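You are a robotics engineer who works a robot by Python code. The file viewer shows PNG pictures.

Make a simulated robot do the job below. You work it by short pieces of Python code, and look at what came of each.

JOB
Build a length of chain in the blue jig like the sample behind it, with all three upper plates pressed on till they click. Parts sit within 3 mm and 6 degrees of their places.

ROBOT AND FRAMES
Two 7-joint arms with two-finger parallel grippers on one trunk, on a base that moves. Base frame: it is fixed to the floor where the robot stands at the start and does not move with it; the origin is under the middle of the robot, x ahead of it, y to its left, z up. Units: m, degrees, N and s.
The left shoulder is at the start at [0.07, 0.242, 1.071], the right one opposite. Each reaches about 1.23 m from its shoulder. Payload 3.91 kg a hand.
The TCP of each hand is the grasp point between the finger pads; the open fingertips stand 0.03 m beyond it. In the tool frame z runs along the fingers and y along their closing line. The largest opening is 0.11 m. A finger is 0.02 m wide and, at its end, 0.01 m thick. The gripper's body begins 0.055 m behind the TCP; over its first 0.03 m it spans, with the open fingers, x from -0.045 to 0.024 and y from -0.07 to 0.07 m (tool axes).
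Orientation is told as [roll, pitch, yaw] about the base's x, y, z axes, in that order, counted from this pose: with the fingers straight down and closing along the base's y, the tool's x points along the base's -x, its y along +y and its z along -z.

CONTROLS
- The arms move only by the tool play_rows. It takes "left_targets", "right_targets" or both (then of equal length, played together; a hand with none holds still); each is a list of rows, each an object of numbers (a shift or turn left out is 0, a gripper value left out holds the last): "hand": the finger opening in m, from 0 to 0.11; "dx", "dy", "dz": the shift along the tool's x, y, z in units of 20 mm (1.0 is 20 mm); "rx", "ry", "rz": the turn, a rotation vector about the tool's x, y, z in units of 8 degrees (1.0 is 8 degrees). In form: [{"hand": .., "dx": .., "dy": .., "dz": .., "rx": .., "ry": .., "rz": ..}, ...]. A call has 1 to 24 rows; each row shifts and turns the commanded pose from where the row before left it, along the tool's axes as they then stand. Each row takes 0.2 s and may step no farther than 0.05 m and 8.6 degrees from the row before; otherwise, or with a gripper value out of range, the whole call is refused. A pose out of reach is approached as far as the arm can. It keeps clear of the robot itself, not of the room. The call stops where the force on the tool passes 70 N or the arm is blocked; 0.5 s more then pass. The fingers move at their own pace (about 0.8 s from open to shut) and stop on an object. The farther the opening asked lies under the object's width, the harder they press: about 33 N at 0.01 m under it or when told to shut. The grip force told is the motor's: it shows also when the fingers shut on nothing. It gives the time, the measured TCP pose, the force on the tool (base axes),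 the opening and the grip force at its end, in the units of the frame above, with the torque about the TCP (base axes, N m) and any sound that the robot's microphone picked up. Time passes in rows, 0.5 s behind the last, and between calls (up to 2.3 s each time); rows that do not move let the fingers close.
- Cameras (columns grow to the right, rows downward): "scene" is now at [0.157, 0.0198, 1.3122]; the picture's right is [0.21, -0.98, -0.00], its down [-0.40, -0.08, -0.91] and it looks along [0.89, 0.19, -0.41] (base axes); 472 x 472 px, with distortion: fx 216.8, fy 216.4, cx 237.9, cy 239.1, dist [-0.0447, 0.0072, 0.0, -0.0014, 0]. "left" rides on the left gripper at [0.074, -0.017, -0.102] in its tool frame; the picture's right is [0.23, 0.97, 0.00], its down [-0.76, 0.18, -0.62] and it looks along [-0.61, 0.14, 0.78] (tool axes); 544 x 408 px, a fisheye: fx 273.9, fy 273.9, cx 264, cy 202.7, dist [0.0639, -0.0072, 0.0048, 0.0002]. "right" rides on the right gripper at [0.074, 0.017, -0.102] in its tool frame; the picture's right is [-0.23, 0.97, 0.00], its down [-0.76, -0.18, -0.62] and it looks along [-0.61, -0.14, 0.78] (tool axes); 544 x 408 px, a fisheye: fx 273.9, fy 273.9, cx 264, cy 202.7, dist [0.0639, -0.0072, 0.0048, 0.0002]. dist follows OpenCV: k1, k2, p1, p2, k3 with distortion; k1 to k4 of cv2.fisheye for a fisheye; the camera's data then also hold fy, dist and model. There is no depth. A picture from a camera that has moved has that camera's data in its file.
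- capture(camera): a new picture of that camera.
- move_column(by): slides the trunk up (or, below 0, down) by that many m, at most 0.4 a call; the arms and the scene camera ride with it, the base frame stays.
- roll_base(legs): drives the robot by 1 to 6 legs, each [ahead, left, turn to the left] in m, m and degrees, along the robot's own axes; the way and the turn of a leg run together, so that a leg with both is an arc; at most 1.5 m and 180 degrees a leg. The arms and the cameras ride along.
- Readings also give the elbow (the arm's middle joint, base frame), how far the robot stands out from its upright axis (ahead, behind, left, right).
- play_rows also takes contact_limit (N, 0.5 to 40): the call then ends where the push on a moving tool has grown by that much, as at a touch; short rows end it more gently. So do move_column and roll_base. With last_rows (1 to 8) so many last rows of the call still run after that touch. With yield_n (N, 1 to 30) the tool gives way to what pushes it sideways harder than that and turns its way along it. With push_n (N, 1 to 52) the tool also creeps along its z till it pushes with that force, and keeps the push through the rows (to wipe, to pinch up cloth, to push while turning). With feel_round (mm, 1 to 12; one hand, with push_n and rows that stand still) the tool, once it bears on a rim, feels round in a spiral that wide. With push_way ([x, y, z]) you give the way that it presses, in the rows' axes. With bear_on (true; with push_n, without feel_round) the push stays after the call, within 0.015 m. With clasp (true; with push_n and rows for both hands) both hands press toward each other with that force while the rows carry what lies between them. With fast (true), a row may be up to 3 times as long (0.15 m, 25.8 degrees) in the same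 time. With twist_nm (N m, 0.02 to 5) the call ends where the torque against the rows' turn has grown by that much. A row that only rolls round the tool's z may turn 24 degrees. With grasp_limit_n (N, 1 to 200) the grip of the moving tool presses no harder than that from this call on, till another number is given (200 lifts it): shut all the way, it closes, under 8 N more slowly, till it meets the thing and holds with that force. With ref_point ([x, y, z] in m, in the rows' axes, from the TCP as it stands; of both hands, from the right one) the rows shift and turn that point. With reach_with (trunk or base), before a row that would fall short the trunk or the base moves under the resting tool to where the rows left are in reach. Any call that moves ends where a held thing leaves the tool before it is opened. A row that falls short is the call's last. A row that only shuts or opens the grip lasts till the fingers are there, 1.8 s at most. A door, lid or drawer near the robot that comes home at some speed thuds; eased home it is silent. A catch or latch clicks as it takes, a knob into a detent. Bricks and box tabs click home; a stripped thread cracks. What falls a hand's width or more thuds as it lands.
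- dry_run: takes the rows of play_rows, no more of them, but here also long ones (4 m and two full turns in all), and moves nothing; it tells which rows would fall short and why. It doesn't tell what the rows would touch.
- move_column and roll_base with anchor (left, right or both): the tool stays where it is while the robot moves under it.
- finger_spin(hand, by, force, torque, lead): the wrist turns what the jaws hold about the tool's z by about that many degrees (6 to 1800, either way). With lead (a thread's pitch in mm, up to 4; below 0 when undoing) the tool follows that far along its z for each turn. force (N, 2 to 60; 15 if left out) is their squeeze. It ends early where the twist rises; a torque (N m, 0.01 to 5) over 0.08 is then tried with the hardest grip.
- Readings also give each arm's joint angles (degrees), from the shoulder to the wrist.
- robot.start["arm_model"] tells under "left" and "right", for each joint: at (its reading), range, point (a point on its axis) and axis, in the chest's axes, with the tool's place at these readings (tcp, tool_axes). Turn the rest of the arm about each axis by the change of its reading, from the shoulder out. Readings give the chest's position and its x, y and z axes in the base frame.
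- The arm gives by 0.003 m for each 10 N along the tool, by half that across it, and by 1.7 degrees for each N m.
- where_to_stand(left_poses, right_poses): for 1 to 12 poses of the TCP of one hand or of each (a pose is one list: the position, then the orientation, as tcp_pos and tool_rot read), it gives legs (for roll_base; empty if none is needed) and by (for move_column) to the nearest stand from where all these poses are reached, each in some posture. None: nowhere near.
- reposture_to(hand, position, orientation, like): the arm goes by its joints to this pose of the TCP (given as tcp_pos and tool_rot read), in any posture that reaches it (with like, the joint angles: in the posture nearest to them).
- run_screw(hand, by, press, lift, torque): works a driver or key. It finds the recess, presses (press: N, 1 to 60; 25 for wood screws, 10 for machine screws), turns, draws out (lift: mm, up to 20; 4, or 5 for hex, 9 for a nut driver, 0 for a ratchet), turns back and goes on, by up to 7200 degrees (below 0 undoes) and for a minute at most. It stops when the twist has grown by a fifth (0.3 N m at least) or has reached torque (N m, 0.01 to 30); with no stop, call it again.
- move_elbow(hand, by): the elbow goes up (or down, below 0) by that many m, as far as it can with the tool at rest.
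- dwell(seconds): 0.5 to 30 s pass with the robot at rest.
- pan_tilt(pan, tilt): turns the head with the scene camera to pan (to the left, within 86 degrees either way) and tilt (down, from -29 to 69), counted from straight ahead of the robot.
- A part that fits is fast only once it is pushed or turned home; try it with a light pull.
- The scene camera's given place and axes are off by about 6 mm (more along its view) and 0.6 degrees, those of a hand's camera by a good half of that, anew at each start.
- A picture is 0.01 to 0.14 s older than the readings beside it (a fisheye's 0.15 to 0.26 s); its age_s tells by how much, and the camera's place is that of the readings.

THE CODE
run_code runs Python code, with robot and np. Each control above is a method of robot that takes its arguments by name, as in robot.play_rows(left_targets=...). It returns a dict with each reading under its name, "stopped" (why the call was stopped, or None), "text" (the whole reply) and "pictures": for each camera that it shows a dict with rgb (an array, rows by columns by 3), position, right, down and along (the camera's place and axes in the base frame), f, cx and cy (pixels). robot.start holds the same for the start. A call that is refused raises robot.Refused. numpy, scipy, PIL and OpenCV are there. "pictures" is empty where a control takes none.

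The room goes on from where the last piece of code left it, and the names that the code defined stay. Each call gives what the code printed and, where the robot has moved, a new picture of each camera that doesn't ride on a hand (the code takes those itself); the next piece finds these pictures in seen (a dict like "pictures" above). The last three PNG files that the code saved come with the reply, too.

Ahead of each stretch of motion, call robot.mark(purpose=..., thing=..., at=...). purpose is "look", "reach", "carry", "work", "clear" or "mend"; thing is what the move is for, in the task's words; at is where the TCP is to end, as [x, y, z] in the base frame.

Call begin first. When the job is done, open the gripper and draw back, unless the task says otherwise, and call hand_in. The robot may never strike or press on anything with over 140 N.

Request:
begin()

```text
The code runs in /workdir/runs/start0.
clock: 0.0
left_tcp_pos: [0.6702, 0.2404, 1.1085]
left_tool_rot: [0.0, 0.2, 0.0]
left_wrist_force: [0.5, 0.0, 0.4]
left_moment: [0.0, -0.02, -0.02]
left_grip_width: 0.1098
left_grip_force: 0.0
left_joint angles: [89.4, 50.0, -61.8, 113.5, -79.0, 115.3, -114.2]
left_elbow: [0.442, 0.6362, 1.0844]
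right_tcp_pos: [0.576, -0.2853, 1.1978]
right_tool_rot: [0.0, 0.1, 0.0]
right_wrist_force: [-0.5, -0.4, 0.6]
right_moment: [0.02, 0.0, 0.01]
right_grip_width: 0.1102
right_grip_force: 0.0
right_joint angles: [104.9, 58.3, -67.9, 119.3, 115.4, -115.2, 68.3]
right_elbow: [0.368, -0.6873, 1.1676]
trunk travel left (down, up): [-0.516, 0.424]
robot x, y, heading: [0.0017, -0.0012, -0.1]
stands out: [0.731, 0.27, 0.729, 0.776]
chest position: [0.01, -0.0016, 1.07]
chest axes: [[1.0, 0.0, -0.0086], [0.0, 1.0, 0.0004], [0.0086, -0.0004, 1.0]]
head pan, tilt: [12.0, 23.7]
at 0 s; pictures: scene
```

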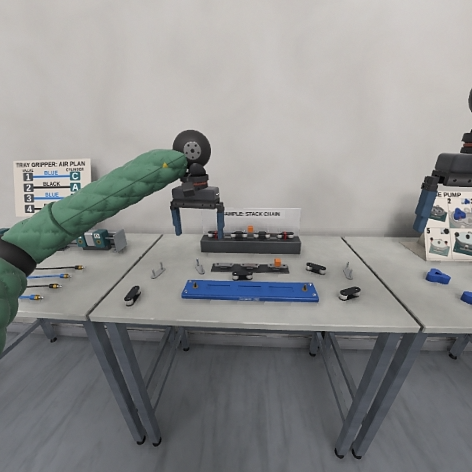

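```python
from PIL import Image
import cv2, json
print({k:(v if k not in('pictures','arm_model','text') else '..') for k,v in robot.start.items()})
def save(p,name,scale=2,crop=None):
    im=Image.fromarray(p['rgb'])
    if crop: im=im.crop(crop)
    im=im.resize((int(im.width*scale),int(im.height*scale)),Image.LANCZOS)
    im.save(name)
P={}
for c in ['scene','left','right']:
    r=robot.capture(camera=c)
    P[c]=r['pictures'][c]
    print({k:v for k,v in P[c].items() if k!='rgb'})
save(P['scene'],'s.png',5,(110,190,390,340))
save(P['left'],'l.png',2)
save(P['right'],'r.png',2)
print(robot.start['arm_model'])
```

```text
{'stopped': None, 'text': '..', 'clock': 0.0, 'left_tcp_pos': [0.6702, 0.2404, 1.1085], 'left_tool_rot': [0.0, 0.2, 0.0], 'left_wrist_force': [0.5, 0.0, 0.4], 'left_moment': [0.0, -0.02, -0.02], 'left_grip_width': 0.1098, 'left_grip_force': 0.0, 'left_joint angles': [89.4, 50.0, -61.8, 113.5, -79.0, 115.3, -114.2], 'left_elbow': [0.442, 0.6362, 1.0844], 'right_tcp_pos': [0.576, -0.2853, 1.1978], 'right_tool_rot': [0.0, 0.1, 0.0], 'right_wrist_force': [-0.5, -0.4, 0.6], 'right_moment': [0.02, 0.0, 0.01], 'right_grip_width': 0.1102, 'right_grip_force': 0.0, 'right_joint angles': [104.9, 58.3, -67.9, 119.3, 115.4, -115.2, 68.3], 'right_elbow': [0.368, -0.6873, 1.1676], 'trunk travel left (down, up)': [-0.516, 0.424], 'robot x, y, heading': [0.0017, -0.0012, -0.1], 'stands out': [0.731, 0.27, 0.729, 0.776], 'chest position': [0.01, -0.0016, 1.07], 'chest axes': [[1.0, 0.0, -0.0086], [0.0, 1.0, 0.0004], [0.0086, -0.0004, 1.0]], 'head pan, tilt': [12.0, 23.7], 'pictures': '..', 'arm_model': '..'}
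{'position': array([0.157 , 0.0198, 1.3122]), 'right': array([ 0.2073, -0.9783, -0.0022]), 'down': array([-0.4014, -0.083 , -0.9121]), 'along': array([ 0.8921,  0.19  , -0.4099]), 'f': 216.8, 'cx': 237.9, 'cy': 239.1, 'fy': 216.4, 'dist': array([-0.0447,  0.0072,  0.    , -0.0014,  0.    ]), 'model': 'radial', 'age_s': 0.043}
{'position': array([0.5942, 0.2237, 1.2093]), 'right': array([-2.260e-01,  9.742e-01,  8.000e-04]), 'down': array([0.7618, 0.1762, 0.6234]), 'along': array([ 0.6071,  0.1415, -0.7819]), 'f': 273.9, 'cx': 264.0, 'cy': 202.7, 'fy': 273.9, 'dist': array([ 0.0639, -0.0072,  0.0048,  0.0002]), 'model': 'fisheye', 'age_s': 0.214}
{'position': array([ 0.5012, -0.2669,  1.3003]), 'right': array([ 2.288e-01,  9.734e-01, -7.000e-04]), 'down': array([ 0.7615, -0.1787,  0.6231]), 'along': array([ 0.6064, -0.1431, -0.7821]), 'f': 273.9, 'cx': 264.0, 'cy': 202.7, 'fy': 273.9, 'dist': array([ 0.0639, -0.0072,  0.0048,  0.0002]), 'model': 'fisheye', 'age_s': 0.168}
{'left': {'at': [89.36, 49.97, -61.8, 113.5, -79.04, 115.25, -114.19], 'range': [[-66.0, 170.0], [-23.0, 147.0], [-147.0, 147.0], [2.0, 144.0], [-164.0, 164.0], [-115.0, 115.0], [-172.0, 172.0]], 'point': [[0.0608, 0.1563, 0.0012], [0.0608, 0.2429, 0.0012], [0.1651, 0.3671, 0.0009], [0.4337, 0.636, 0.0176], [0.5237, 0.5219, 0.0937], [0.6471, 0.2418, 0.2405], [0.648, 0.2418, 0.1856]], 'axis': [[0.0, -1.0, 0.0004], [0.0025, 0.0004, 1.0], [-0.6432, -0.7657, 0.0019], [0.3596, -0.3042, -0.8821], [-0.3635, 0.825, -0.4327], [0.9121, 0.4097, 0.0149], [-0.0164, 0.0001, 0.9999]], 'slides': [False, False, False, False, False, False, False], 'tcp': [0.6502, 0.2418, 0.0506], 'tool_axes': [[-0.9999, 0.0, -0.0164], [0.0, 1.0, -0.0001], [0.0164, -0.0001, -0.9999]]}, 'right': {'at': [104.89, 58.3, -67.86, 119.27, 115.45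, -115.22, 68.28], 'range': [[-66.0, 170.0], [-23.0, 147.0], [-147.0, 147.0], [2.0, 144.0], [-164.0, 164.0], [-115.0, 115.0], [-172.0, 172.0]], 'point': [[0.0608, -0.1555, 0.0013], [0.0608, -0.2421, 0.0014], [0.143, -0.3801, 0.024], [0.3593, -0.6841, 0.0982], [0.44, -0.5685, 0.1819], [0.5514, -0.2831, 0.3281], [0.5522, -0.2831, 0.2732]], 'axis': [[0.0, -1.0, 0.0004], [0.2653, -0.0004, -0.9642], [0.5067, -0.8507, 0.1397], [-0.5548, -0.1977, 0.8081], [0.3279, 0.8407, 0.4308], [0.9288, -0.3702, 0.0154], [0.0163, -0.0008, -0.9999]], 'slides': [False, False, False, False, False, False, False], 'tcp': [0.5544, -0.2832, 0.1382], 'tool_axes': [[-0.9999, 0.0001, -0.0163], [0.0002, 1.0, -0.0008], [0.0163, -0.0008, -0.9999]]}}
at 0 s; pictures: s.png, l.png, r.png
```

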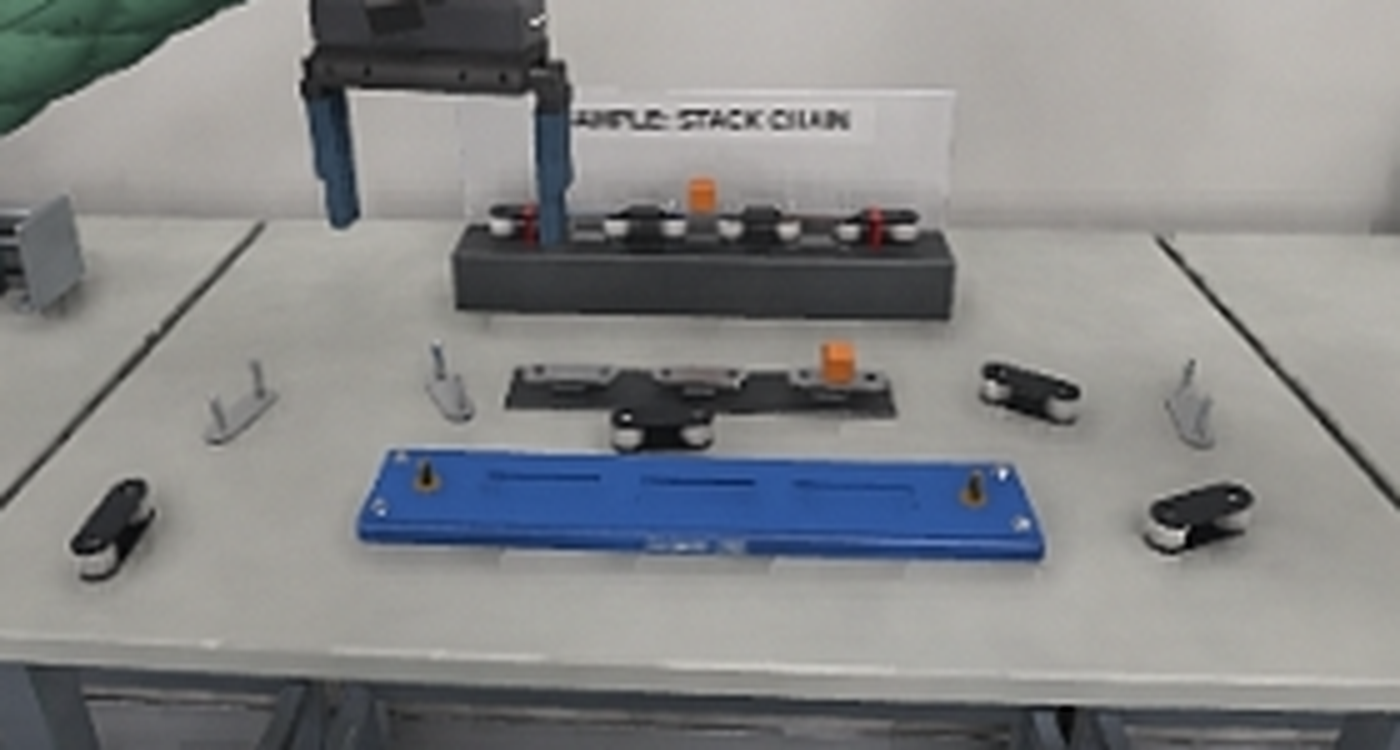

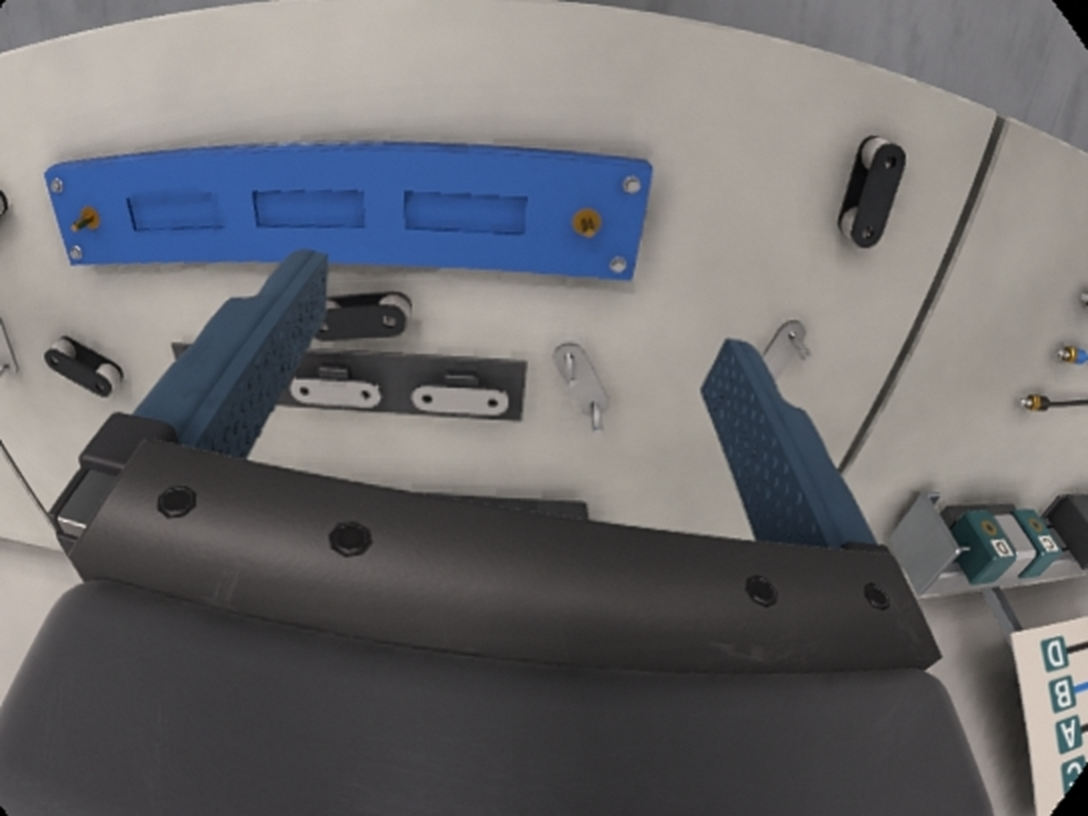

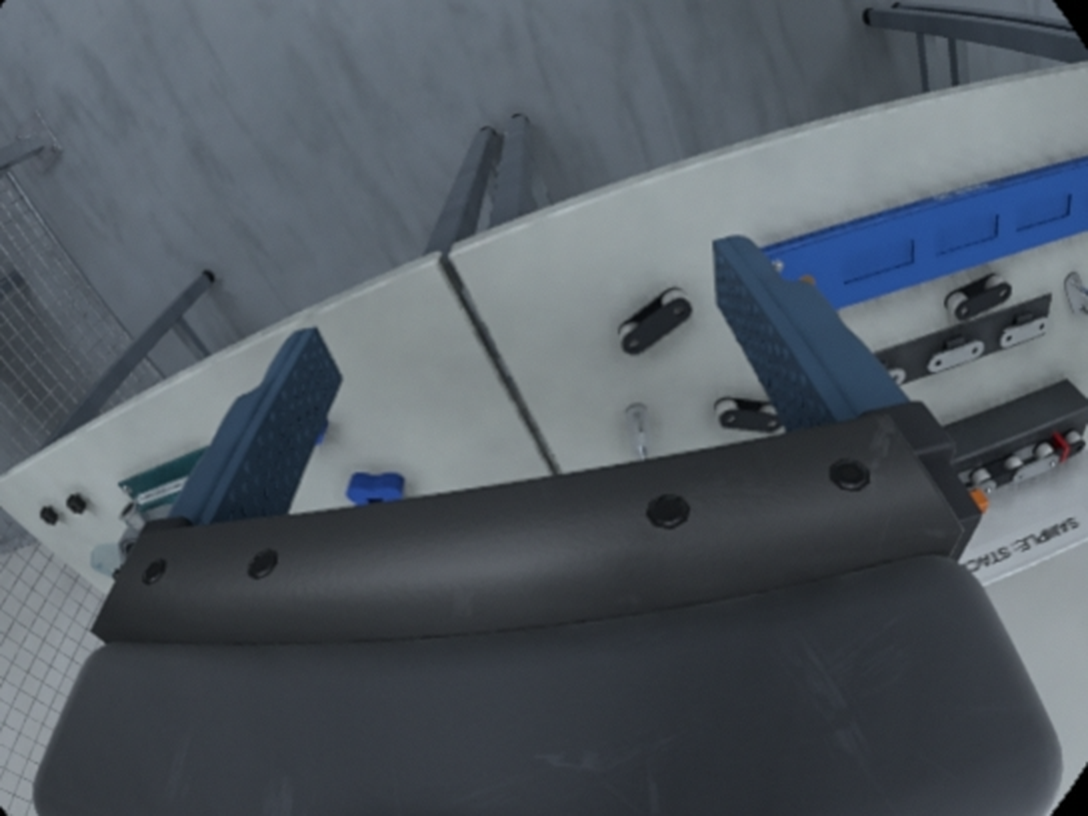

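```python
from scipy.spatial.transform import Rotation as Rot
from scipy.optimize import least_squares
def camR(p): 
    R=np.array([p['right'],p['down'],p['along']],float).T
    u,s,vt=np.linalg.svd(R); return u@vt
def Kof(p): return np.array([[p['f'],0,p['cx']],[0,p['fy'],p['cy']],[0,0,1.]])
def ray(p,uv):
    uv=np.array(uv,float).reshape(-1,1,2)
    if p['model']=='fisheye': n=cv2.fisheye.undistortPoints(uv,Kof(p),np.array(p['dist'],float))
    else: n=cv2.undistortPoints(uv,Kof(p),np.array(p['dist'],float))
    n=n.reshape(-1,2); d=np.c_[n,np.ones(len(n))]@camR(p).T
    return d/np.linalg.norm(d,axis=1)[:,None]
def proj(p,X):
    X=np.array(X,float).reshape(-1,3); c=(X-p['position'])@camR(p)
    if p['model']=='fisheye':
        r=np.hypot(c[:,0],c[:,1])+1e-12; th=np.arctan2(r,c[:,2]); k=p['dist']
        td=th*(1+k[0]*th**2+k[1]*th**4+k[2]*th**6+k[3]*th**8)
        return np.c_[p['f']*td*c[:,0]/r+p['cx'],p['fy']*td*c[:,1]/r+p['cy']]
    x=c[:,0]/c[:,2];y=c[:,1]/c[:,2];r2=x*x+y*y;k1,k2,p1,p2,k3=p['dist']
    m=1+k1*r2+k2*r2**2+k3*r2**3
    return np.c_[p['f']*(x*m+2*p1*x*y+p2*(r2+2*x*x))+p['cx'],p['fy']*(y*m+p1*(r2+2*y*y)+2*p2*x*y)+p['cy']]
def onz(p,uv,z):
    d=ray(p,uv); t=(z-p['position'][2])/d[:,2]; return p['position']+d*t[:,None]
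def tri(obs):
    A=np.zeros((3,3));b=np.zeros(3)
    for p,uv in obs:
        d=ray(p,uv)[0];M=np.eye(3)-np.outer(d,d);A+=M;b+=M@p['position']
    X=np.linalg.solve(A,b)
    return X,[np.round(proj(p,X)[0]-uv,1) for p,uv in obs]
def cap(c,n=6):
    ims=[]
    for i in range(n):
        r=robot.capture(camera=c); p=r['pictures'][c]; ims.append(p['rgb'].astype(float))
    p=dict(p); p['rgb']=np.clip(np.mean(ims,0)+.5,0,255).astype(np.uint8); p['r']={k:v for k,v in r.items() if k not in('pictures','text')}
    return p
def ortho(p,z,x0,x1,y0,y1,res=0.0005):
    # picture: up = +x, left = +y
    xs=np.arange(x1,x0,-res); ys=np.arange(y1,y0,-res)
    Y,X=np.meshgrid(ys,xs); uv=proj(p,np.c_[X.ravel(),Y.ravel(),np.full(X.size,z)])
    return cv2.remap(p['rgb'],uv[:,0].reshape(X.shape).astype(np.float32),uv[:,1].reshape(X.shape).astype(np.float32),cv2.INTER_CUBIC)
def zoom(p,name,crop,scale,grid=10,pts=None,gain=1.0):
    x0,y0,x1,y1=crop
    a=p['rgb'][y0:y1,x0:x1]
    if gain!=1.0: a=(255*(a/255.)**(1/gain)).astype(np.uint8)
    im=cv2.resize(a,None,fx=scale,fy=scale,interpolation=cv2.INTER_CUBIC)
    if grid:
        for u in range((x0//grid+1)*grid,x1,grid):
            c=int((u-x0+.5)*scale); cv2.line(im,(c,0),(c,8),(255,0,0),1); cv2.putText(im,str(u),(c-12,20),0,.38,(255,0,0),1)
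        for v in range((y0//grid+1)*grid,y1,grid):
            c=int((v-y0+.5)*scale); cv2.line(im,(0,c),(8,c),(255,0,0),1); cv2.putText(im,str(v),(10,c+4),0,.38,(255,0,0),1)
    if pts is not None:
        for u,v in pts: cv2.circle(im,(int((u-x0+.5)*scale),int((v-y0+.5)*scale)),1,(0,255,0),-1)
    Image.fromarray(im).save(name)
for c in ['scene','left','right']: P[c]=cap(c,8)
print(P['left']['r'])
zoom(P['scene'],'s.png',(190,200,310,280),11)
zoom(P['left'],'l.png',(0,50,340,230),4,20)
zoom(P['right'],'r.png',(290,60,544,300),5,20)
```

```text
{'stopped': None, 'taken': ''}
at 0 s; pictures: s.png, l.png, r.png
```

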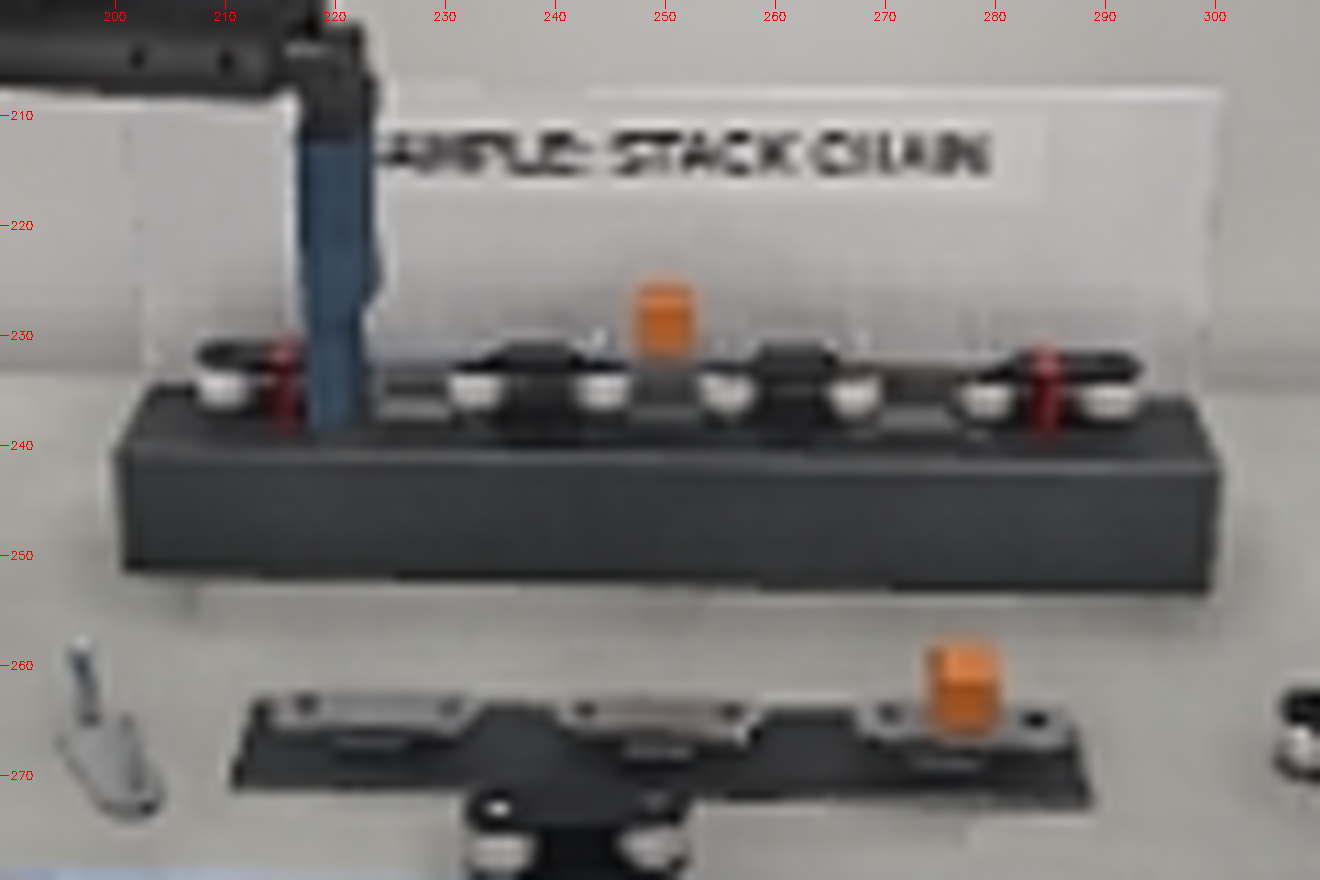

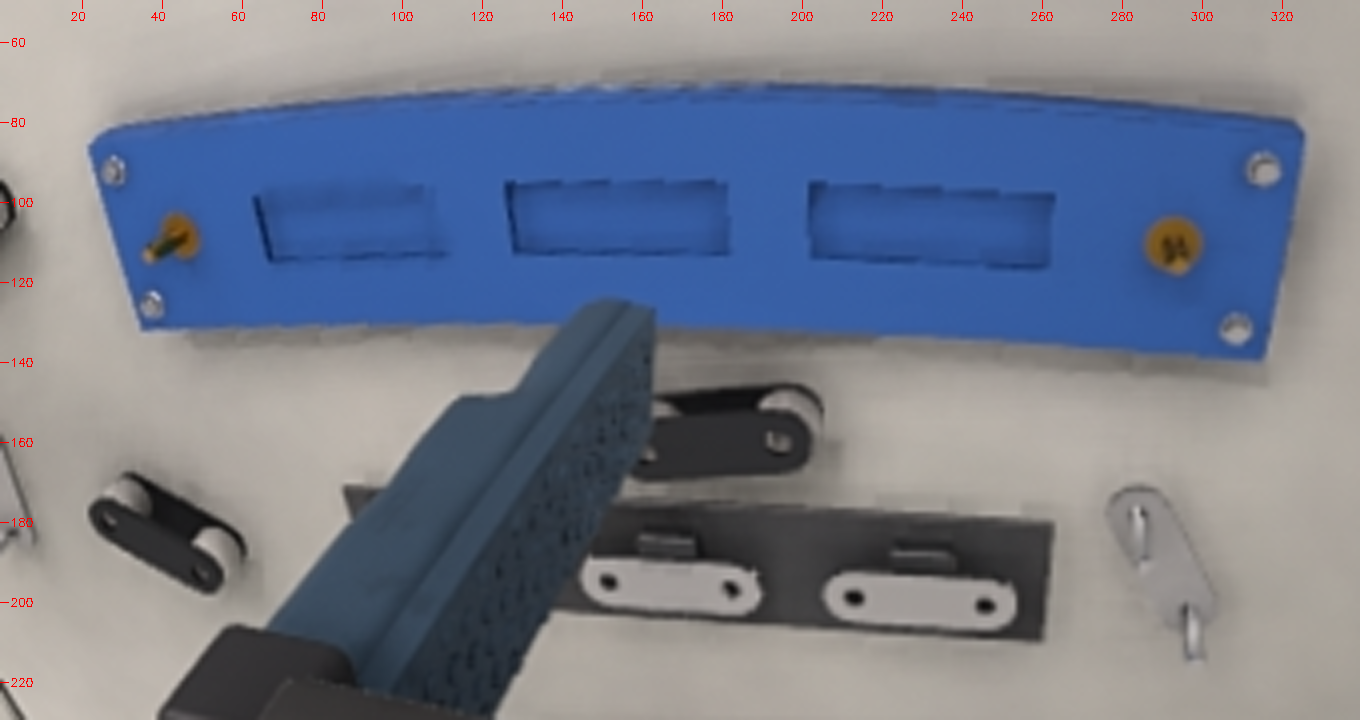

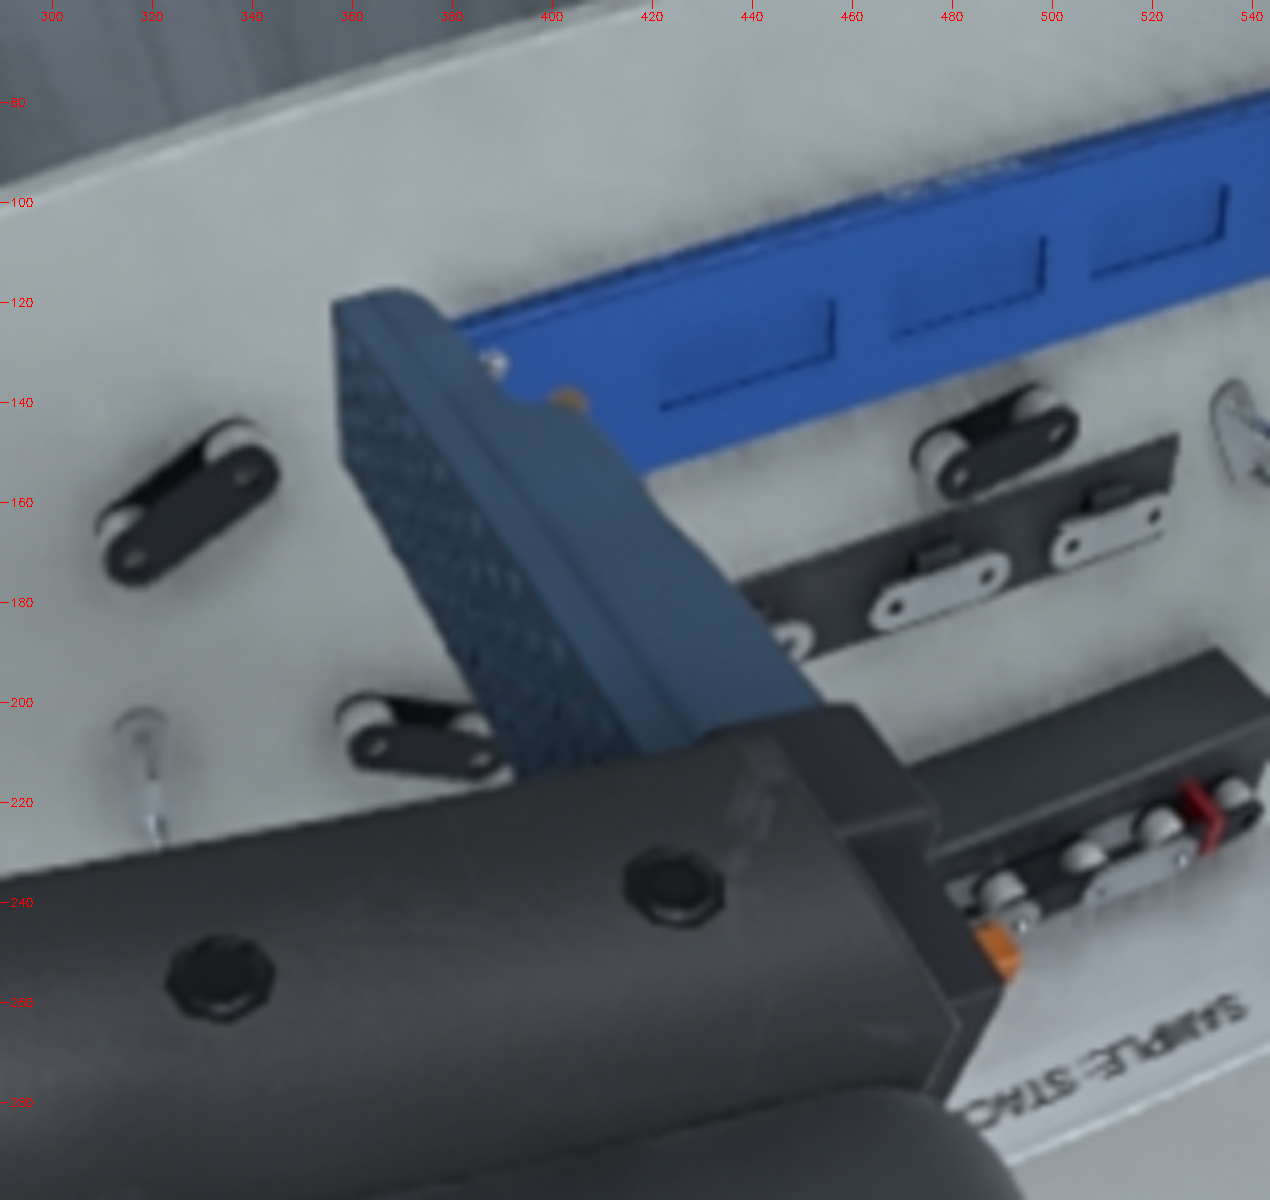

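```python
zoom(P['scene'],'s.png',(115,250,255,320),10)
zoom(P['scene'],'s2.png',(235,250,375,320),10)
S,L,Rr=P['scene'],P['left'],P['right']
def zl(x,y): return (x/4-.5+0,y/4-.5+50)
def zr(x,y): return (x/5-.5+290,y/5-.5+60)
def zs(x,y): return (x/11-.5+190,y/11-.5+200)
for n,o in {'plL_holeL':[(L,zl(985,605)),(Rr,zr(1155,515)),(S,zs(307,706))],
 'plL_holeR':[(L,zl(854,597)),(Rr,zr(1072,546)),(S,zs(450,708))],
 'plM_holeL':[(L,zl(731,589)),(Rr,zr(988,576)),(S,zs(586,710))],
 'plM_holeR':[(L,zl(608,582)),(Rr,zr(895,607)),(S,zs(733,712))],
 'mat near left':[(L,zl(1055,522)),(Rr,zr(1179,434)),(S,zs(230,790))],
 'link hole L':[(L,zl(778,440)),(Rr,zr(1058,432)),(S,zs(498,806))],
 }.items():
    print(n,tri(o),tri(o[:2])[0])
```

```text
plL_holeL (array([0.85138151, 0.25241558, 0.8791079 ]), [array([-1.6, -1.2]), array([0.3, 1.4]), array([-0.8,  0.4])]) [0.85275766 0.25552702 0.87591342]
plL_holeR (array([0.86021909, 0.20251983, 0.87847022]), [array([-1.7, -0.8]), array([0.3, 1.4]), array([-0.8,  0.5])]) [0.8614049  0.20515352 0.87517415]
plM_holeL (array([0.86792922, 0.15463279, 0.8782854 ]), [array([-1.5, -0.5]), array([0.4, 1.3]), array([-0.6,  0.7])]) [0.86891891 0.15658235 0.87496892]
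plM_holeR (array([0.87556489, 0.10398405, 0.87845338]), [array([-1.6, -0.5]), array([0.4, 1.6]), array([-0.7,  0.8])]) [0.87651823 0.10589396 0.87482412]
mat near left (array([0.82008861, 0.27211279, 0.86185246]), [array([-2., -1.]), array([0. , 1.1]), array([-1. ,  0.2])]) [0.82146831 0.27591621 0.85849269]
link hole L (array([0.7939985 , 0.16915271, 0.88359294]), [array([-1.4, -0.6]), array([0.5, 1.4]), array([-0.6,  0.7])]) [0.79466964 0.17093733 0.88016439]
at 0 s; pictures: s.png, s2.png
```

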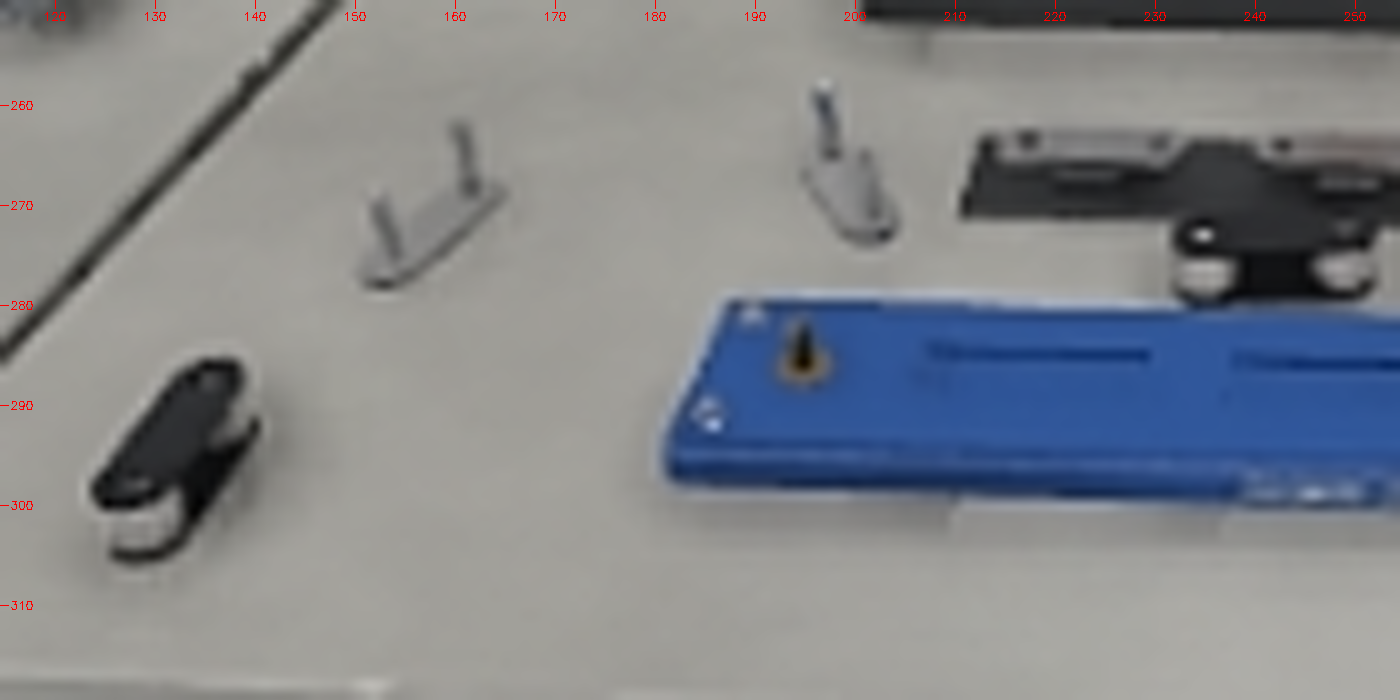

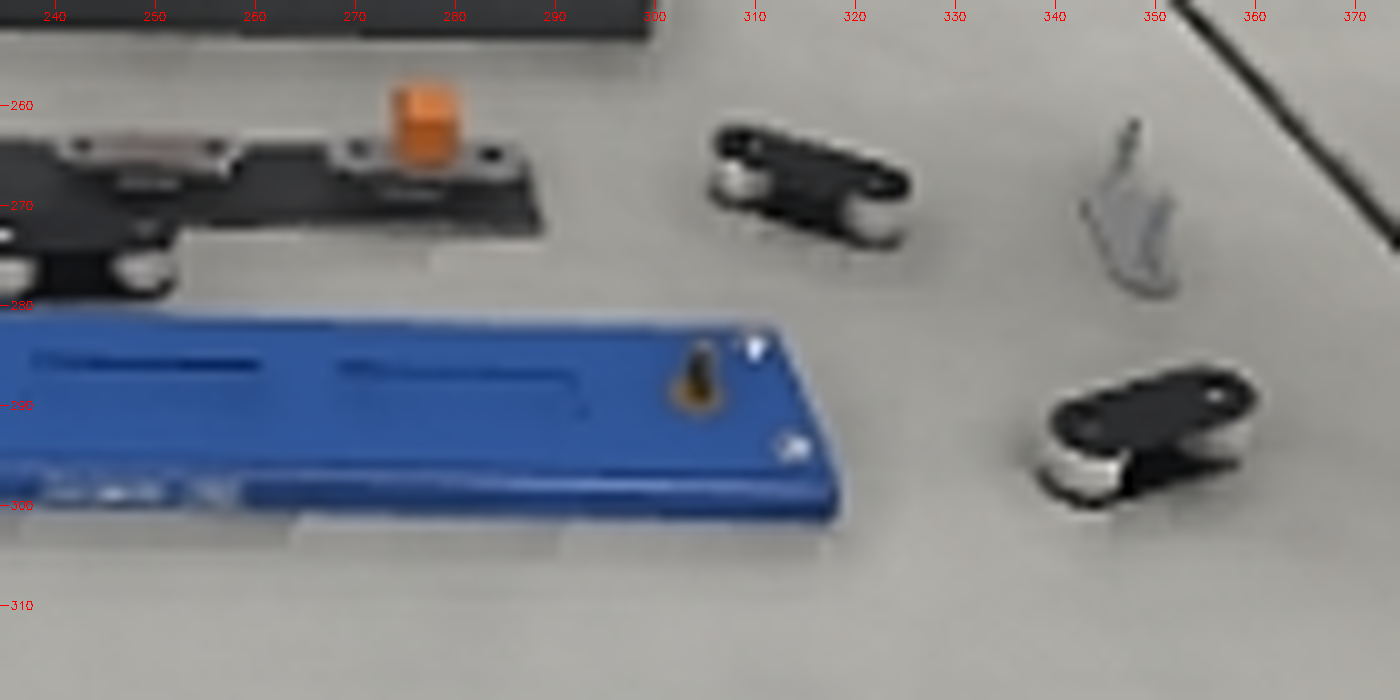

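```python
def orthosave(p,name,z,x0,x1,y0,y1,res=0.0005,step=0.02,pts=None,gain=1.0):
    im=ortho(p,z,x0,x1,y0,y1,res).copy()
    if gain!=1.0: im=(255*(im/255.)**(1/gain)).astype(np.uint8)
    for x in np.arange(np.ceil(x0/step)*step,x1,step):
        r=int(round((x1-x)/res)); cv2.line(im,(0,r),(8,r),(255,0,0),1); cv2.putText(im,'%.3f'%x,(10,r+4),0,.35,(255,0,0),1)
    for y in np.arange(np.ceil(y0/step)*step,y1,step):
        c=int(round((y1-y)/res)); cv2.line(im,(c,0),(c,8),(255,0,0),1); cv2.putText(im,'%.3f'%y,(c-16,20),0,.35,(255,0,0),1)
    if pts is not None:
        for q in pts: cv2.circle(im,(int(round((y1-q[1])/res)),int(round((x1-q[0])/res))),1,(0,255,0),-1)
    Image.fromarray(im).save(name)
orthosave(L,'l.png',0.86,0.55,1.05,-0.3,0.6,0.0007,0.05)
orthosave(Rr,'r.png',0.86,0.55,1.05,-0.3,0.6,0.0007,0.05)
orthosave(S,'s.png',0.86,0.55,1.2,-0.35,0.6,0.0007,0.05)
```

```text
at 0 s; pictures: l.png, r.png, s.png
```

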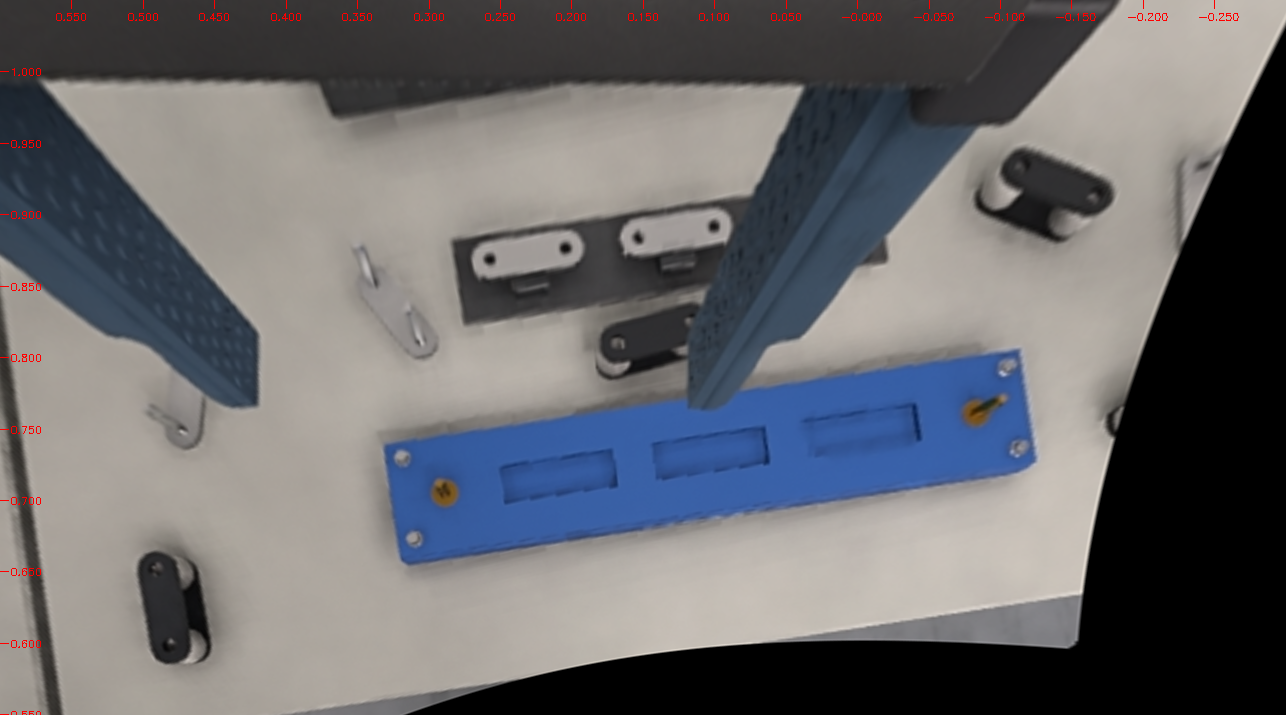

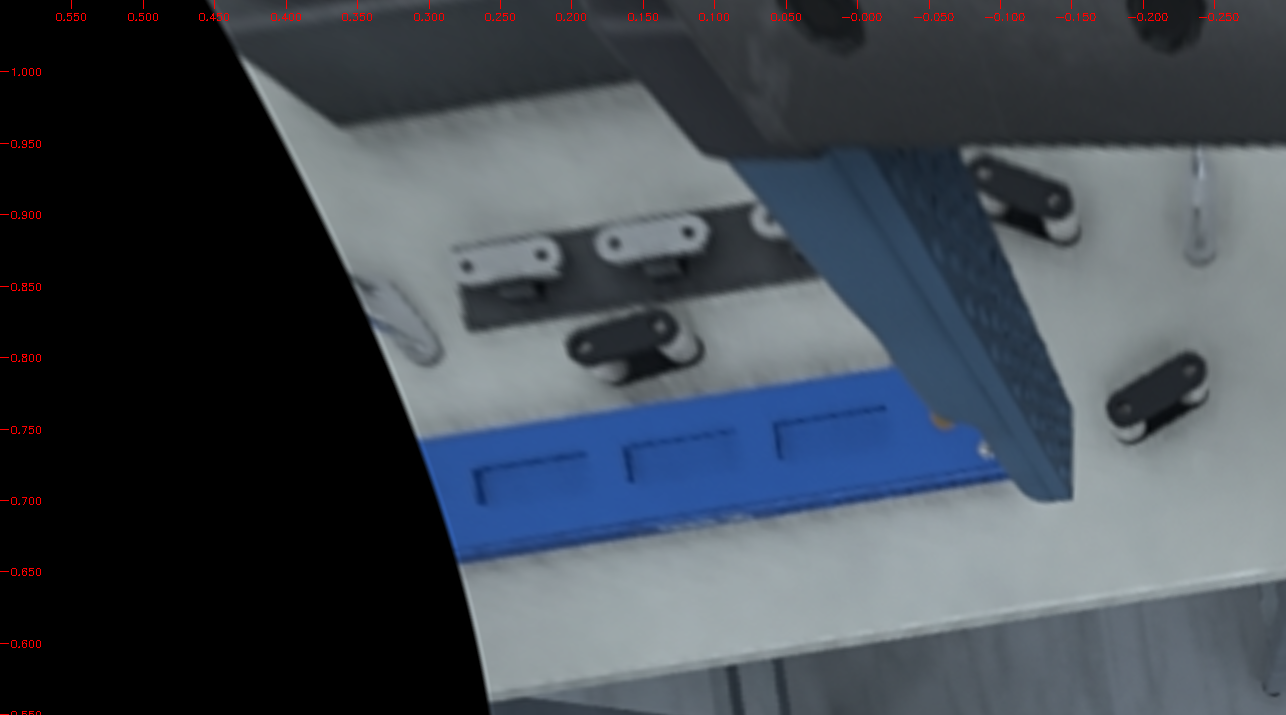

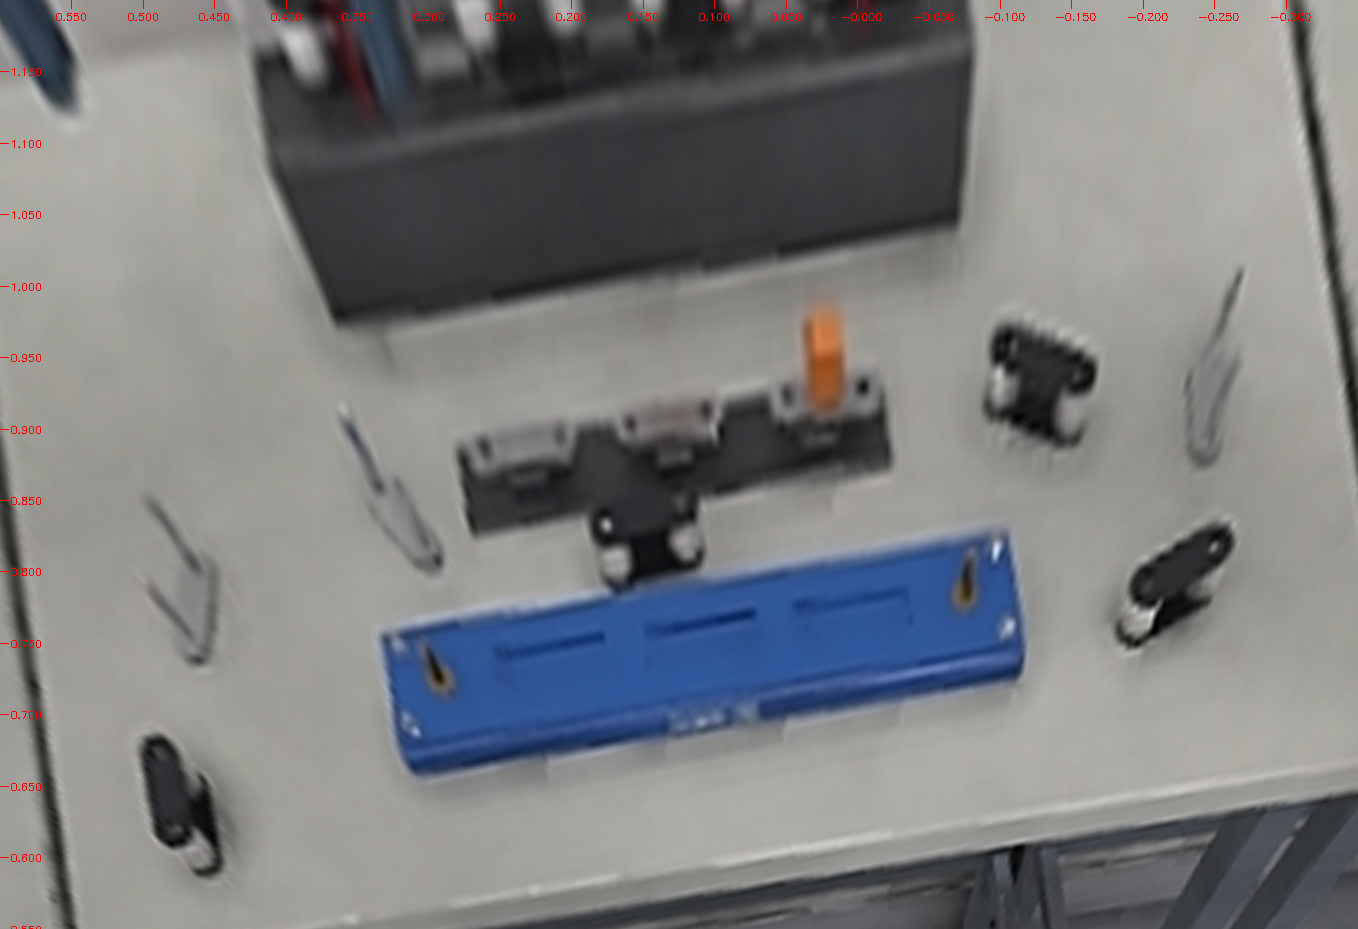

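```python
R0=np.diag([-1.,1,-1])
def Rtool(rpy): return Rot.from_euler('xyz',rpy,degrees=True).as_matrix()@R0
def rpy_of(R): return Rot.from_matrix(R@R0.T).as_euler('xyz',degrees=True)
last=dict(robot.start)
def meas(h,r=None):
    r=r or last
    return np.array(r[h+'_tcp_pos'],float),Rtool(r[h+'_tool_rot'])
def rows_from(p,R,poses,hands=None):
    rows=[]
    for i,(q,Q) in enumerate(poses):
        d=R.T@(q-p)/0.02; w=Rot.from_matrix(R.T@Q).as_rotvec(degrees=True)/8
        row=dict(dx=float(d[0]),dy=float(d[1]),dz=float(d[2]),rx=float(w[0]),ry=float(w[1]),rz=float(w[2]))
        if hands is not None and hands[i] is not None: row['hand']=float(hands[i])
        rows.append(row); p,R=q,Q
    return rows
def dry(h,lst):
    p,R=meas(h)
    rows=rows_from(p,R,[(np.array(q[:3]),Rtool([0,0,q[3]])) for q in lst])
    r=robot.dry_run(**{h+'_targets':rows}); print(h,lst,'\n  ->',r['text'])
dry('left',[(0.83,0.32,0.97,-52),(0.83,0.32,0.895,-52),(0.83,0.32,0.96,-52),(0.727,0.108,0.96,8.6),(0.727,0.108,0.91,8.6),(0.727,0.108,0.97,8.6),(0.77,0.465,0.96,85),(0.77,0.465,0.895,85),(0.77,0.465,0.96,85),(0.71,0.21,0.96,8.6),(0.625,0.475,0.96,10),(0.625,0.475,0.89,10),(0.625,0.475,0.96,10),(0.705,0.26,0.96,98.6),(0.705,0.26,0.9,98.6),(0.8,0.145,0.9,106),(0.887,0.03,0.9,98.6),(0.742,0.007,0.92,98.6)])
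dry('right',[(0.9,-0.24,0.97,90),(0.9,-0.24,0.895,90),(0.9,-0.24,0.96,90),(0.742,0.007,0.96,8.6),(0.742,0.007,0.91,8.6),(0.905,-0.12,0.96,62),(0.905,-0.12,0.89,62),(0.735,0.057,0.96,98.6),(0.735,0.057,0.9,98.6),(0.77,-0.21,0.96,123),(0.77,-0.21,0.89,123),(0.75,-0.043,0.9,98.6)])
dry('right',[(0.9,-0.24,0.97,-90),(0.9,-0.24,0.895,-90),(0.9,-0.24,0.96,-90),(0.742,0.007,0.96,8.6)])
for h in ['left','right']:
    p,R=meas(h); print(R.T@(P[h]['position']-p), np.round(R.T@camR(P[h]),4).T)
zoom(L,'l.png',(265,150,415,230),9)
```

```text
left [(0.83, 0.32, 0.97, -52), (0.83, 0.32, 0.895, -52), (0.83, 0.32, 0.96, -52), (0.727, 0.108, 0.96, 8.6), (0.727, 0.108, 0.91, 8.6), (0.727, 0.108, 0.97, 8.6), (0.77, 0.465, 0.96, 85), (0.77, 0.465, 0.895, 85), (0.77, 0.465, 0.96, 85), (0.71, 0.21, 0.96, 8.6), (0.625, 0.475, 0.96, 10), (0.625, 0.475, 0.89, 10), (0.625, 0.475, 0.96, 10), (0.705, 0.26, 0.96, 98.6), (0.705, 0.26, 0.9, 98.6), (0.8, 0.145, 0.9, 106), (0.887, 0.03, 0.9, 98.6), (0.742, 0.007, 0.92, 98.6)] 
  -> left hand would fall short: row 1, 2, 3, 4 (row 1: joint 7 at its end (1 is at the shoulder); short by 0.051 m and 11.0 degrees; another posture of the arm reaches the last pose; with reach_with the robot looks for a place from which the rows are in reach)
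right [(0.9, -0.24, 0.97, 90), (0.9, -0.24, 0.895, 90), (0.9, -0.24, 0.96, 90), (0.742, 0.007, 0.96, 8.6), (0.742, 0.007, 0.91, 8.6), (0.905, -0.12, 0.96, 62), (0.905, -0.12, 0.89, 62), (0.735, 0.057, 0.96, 98.6), (0.735, 0.057, 0.9, 98.6), (0.77, -0.21, 0.96, 123), (0.77, -0.21, 0.89, 123), (0.75, -0.043, 0.9, 98.6)] 
  -> every row is in reach
right [(0.9, -0.24, 0.97, -90), (0.9, -0.24, 0.895, -90), (0.9, -0.24, 0.96, -90), (0.742, 0.007, 0.96, 8.6)] 
  -> every row is in reach
[ 0.07635139 -0.0167     -0.1005341 ] [[ 0.226   0.9741 -0.    ]
 [-0.7596  0.1762 -0.626 ]
 [-0.6098  0.1415  0.7798]]
[ 0.07497878  0.0184     -0.10236929] [[-2.289e-01  9.735e-01  3.000e-04]
 [-7.604e-01 -1.786e-01 -6.244e-01]
 [-6.078e-01 -1.431e-01  7.811e-01]]
at 0 s; pictures: scene, l.png
```

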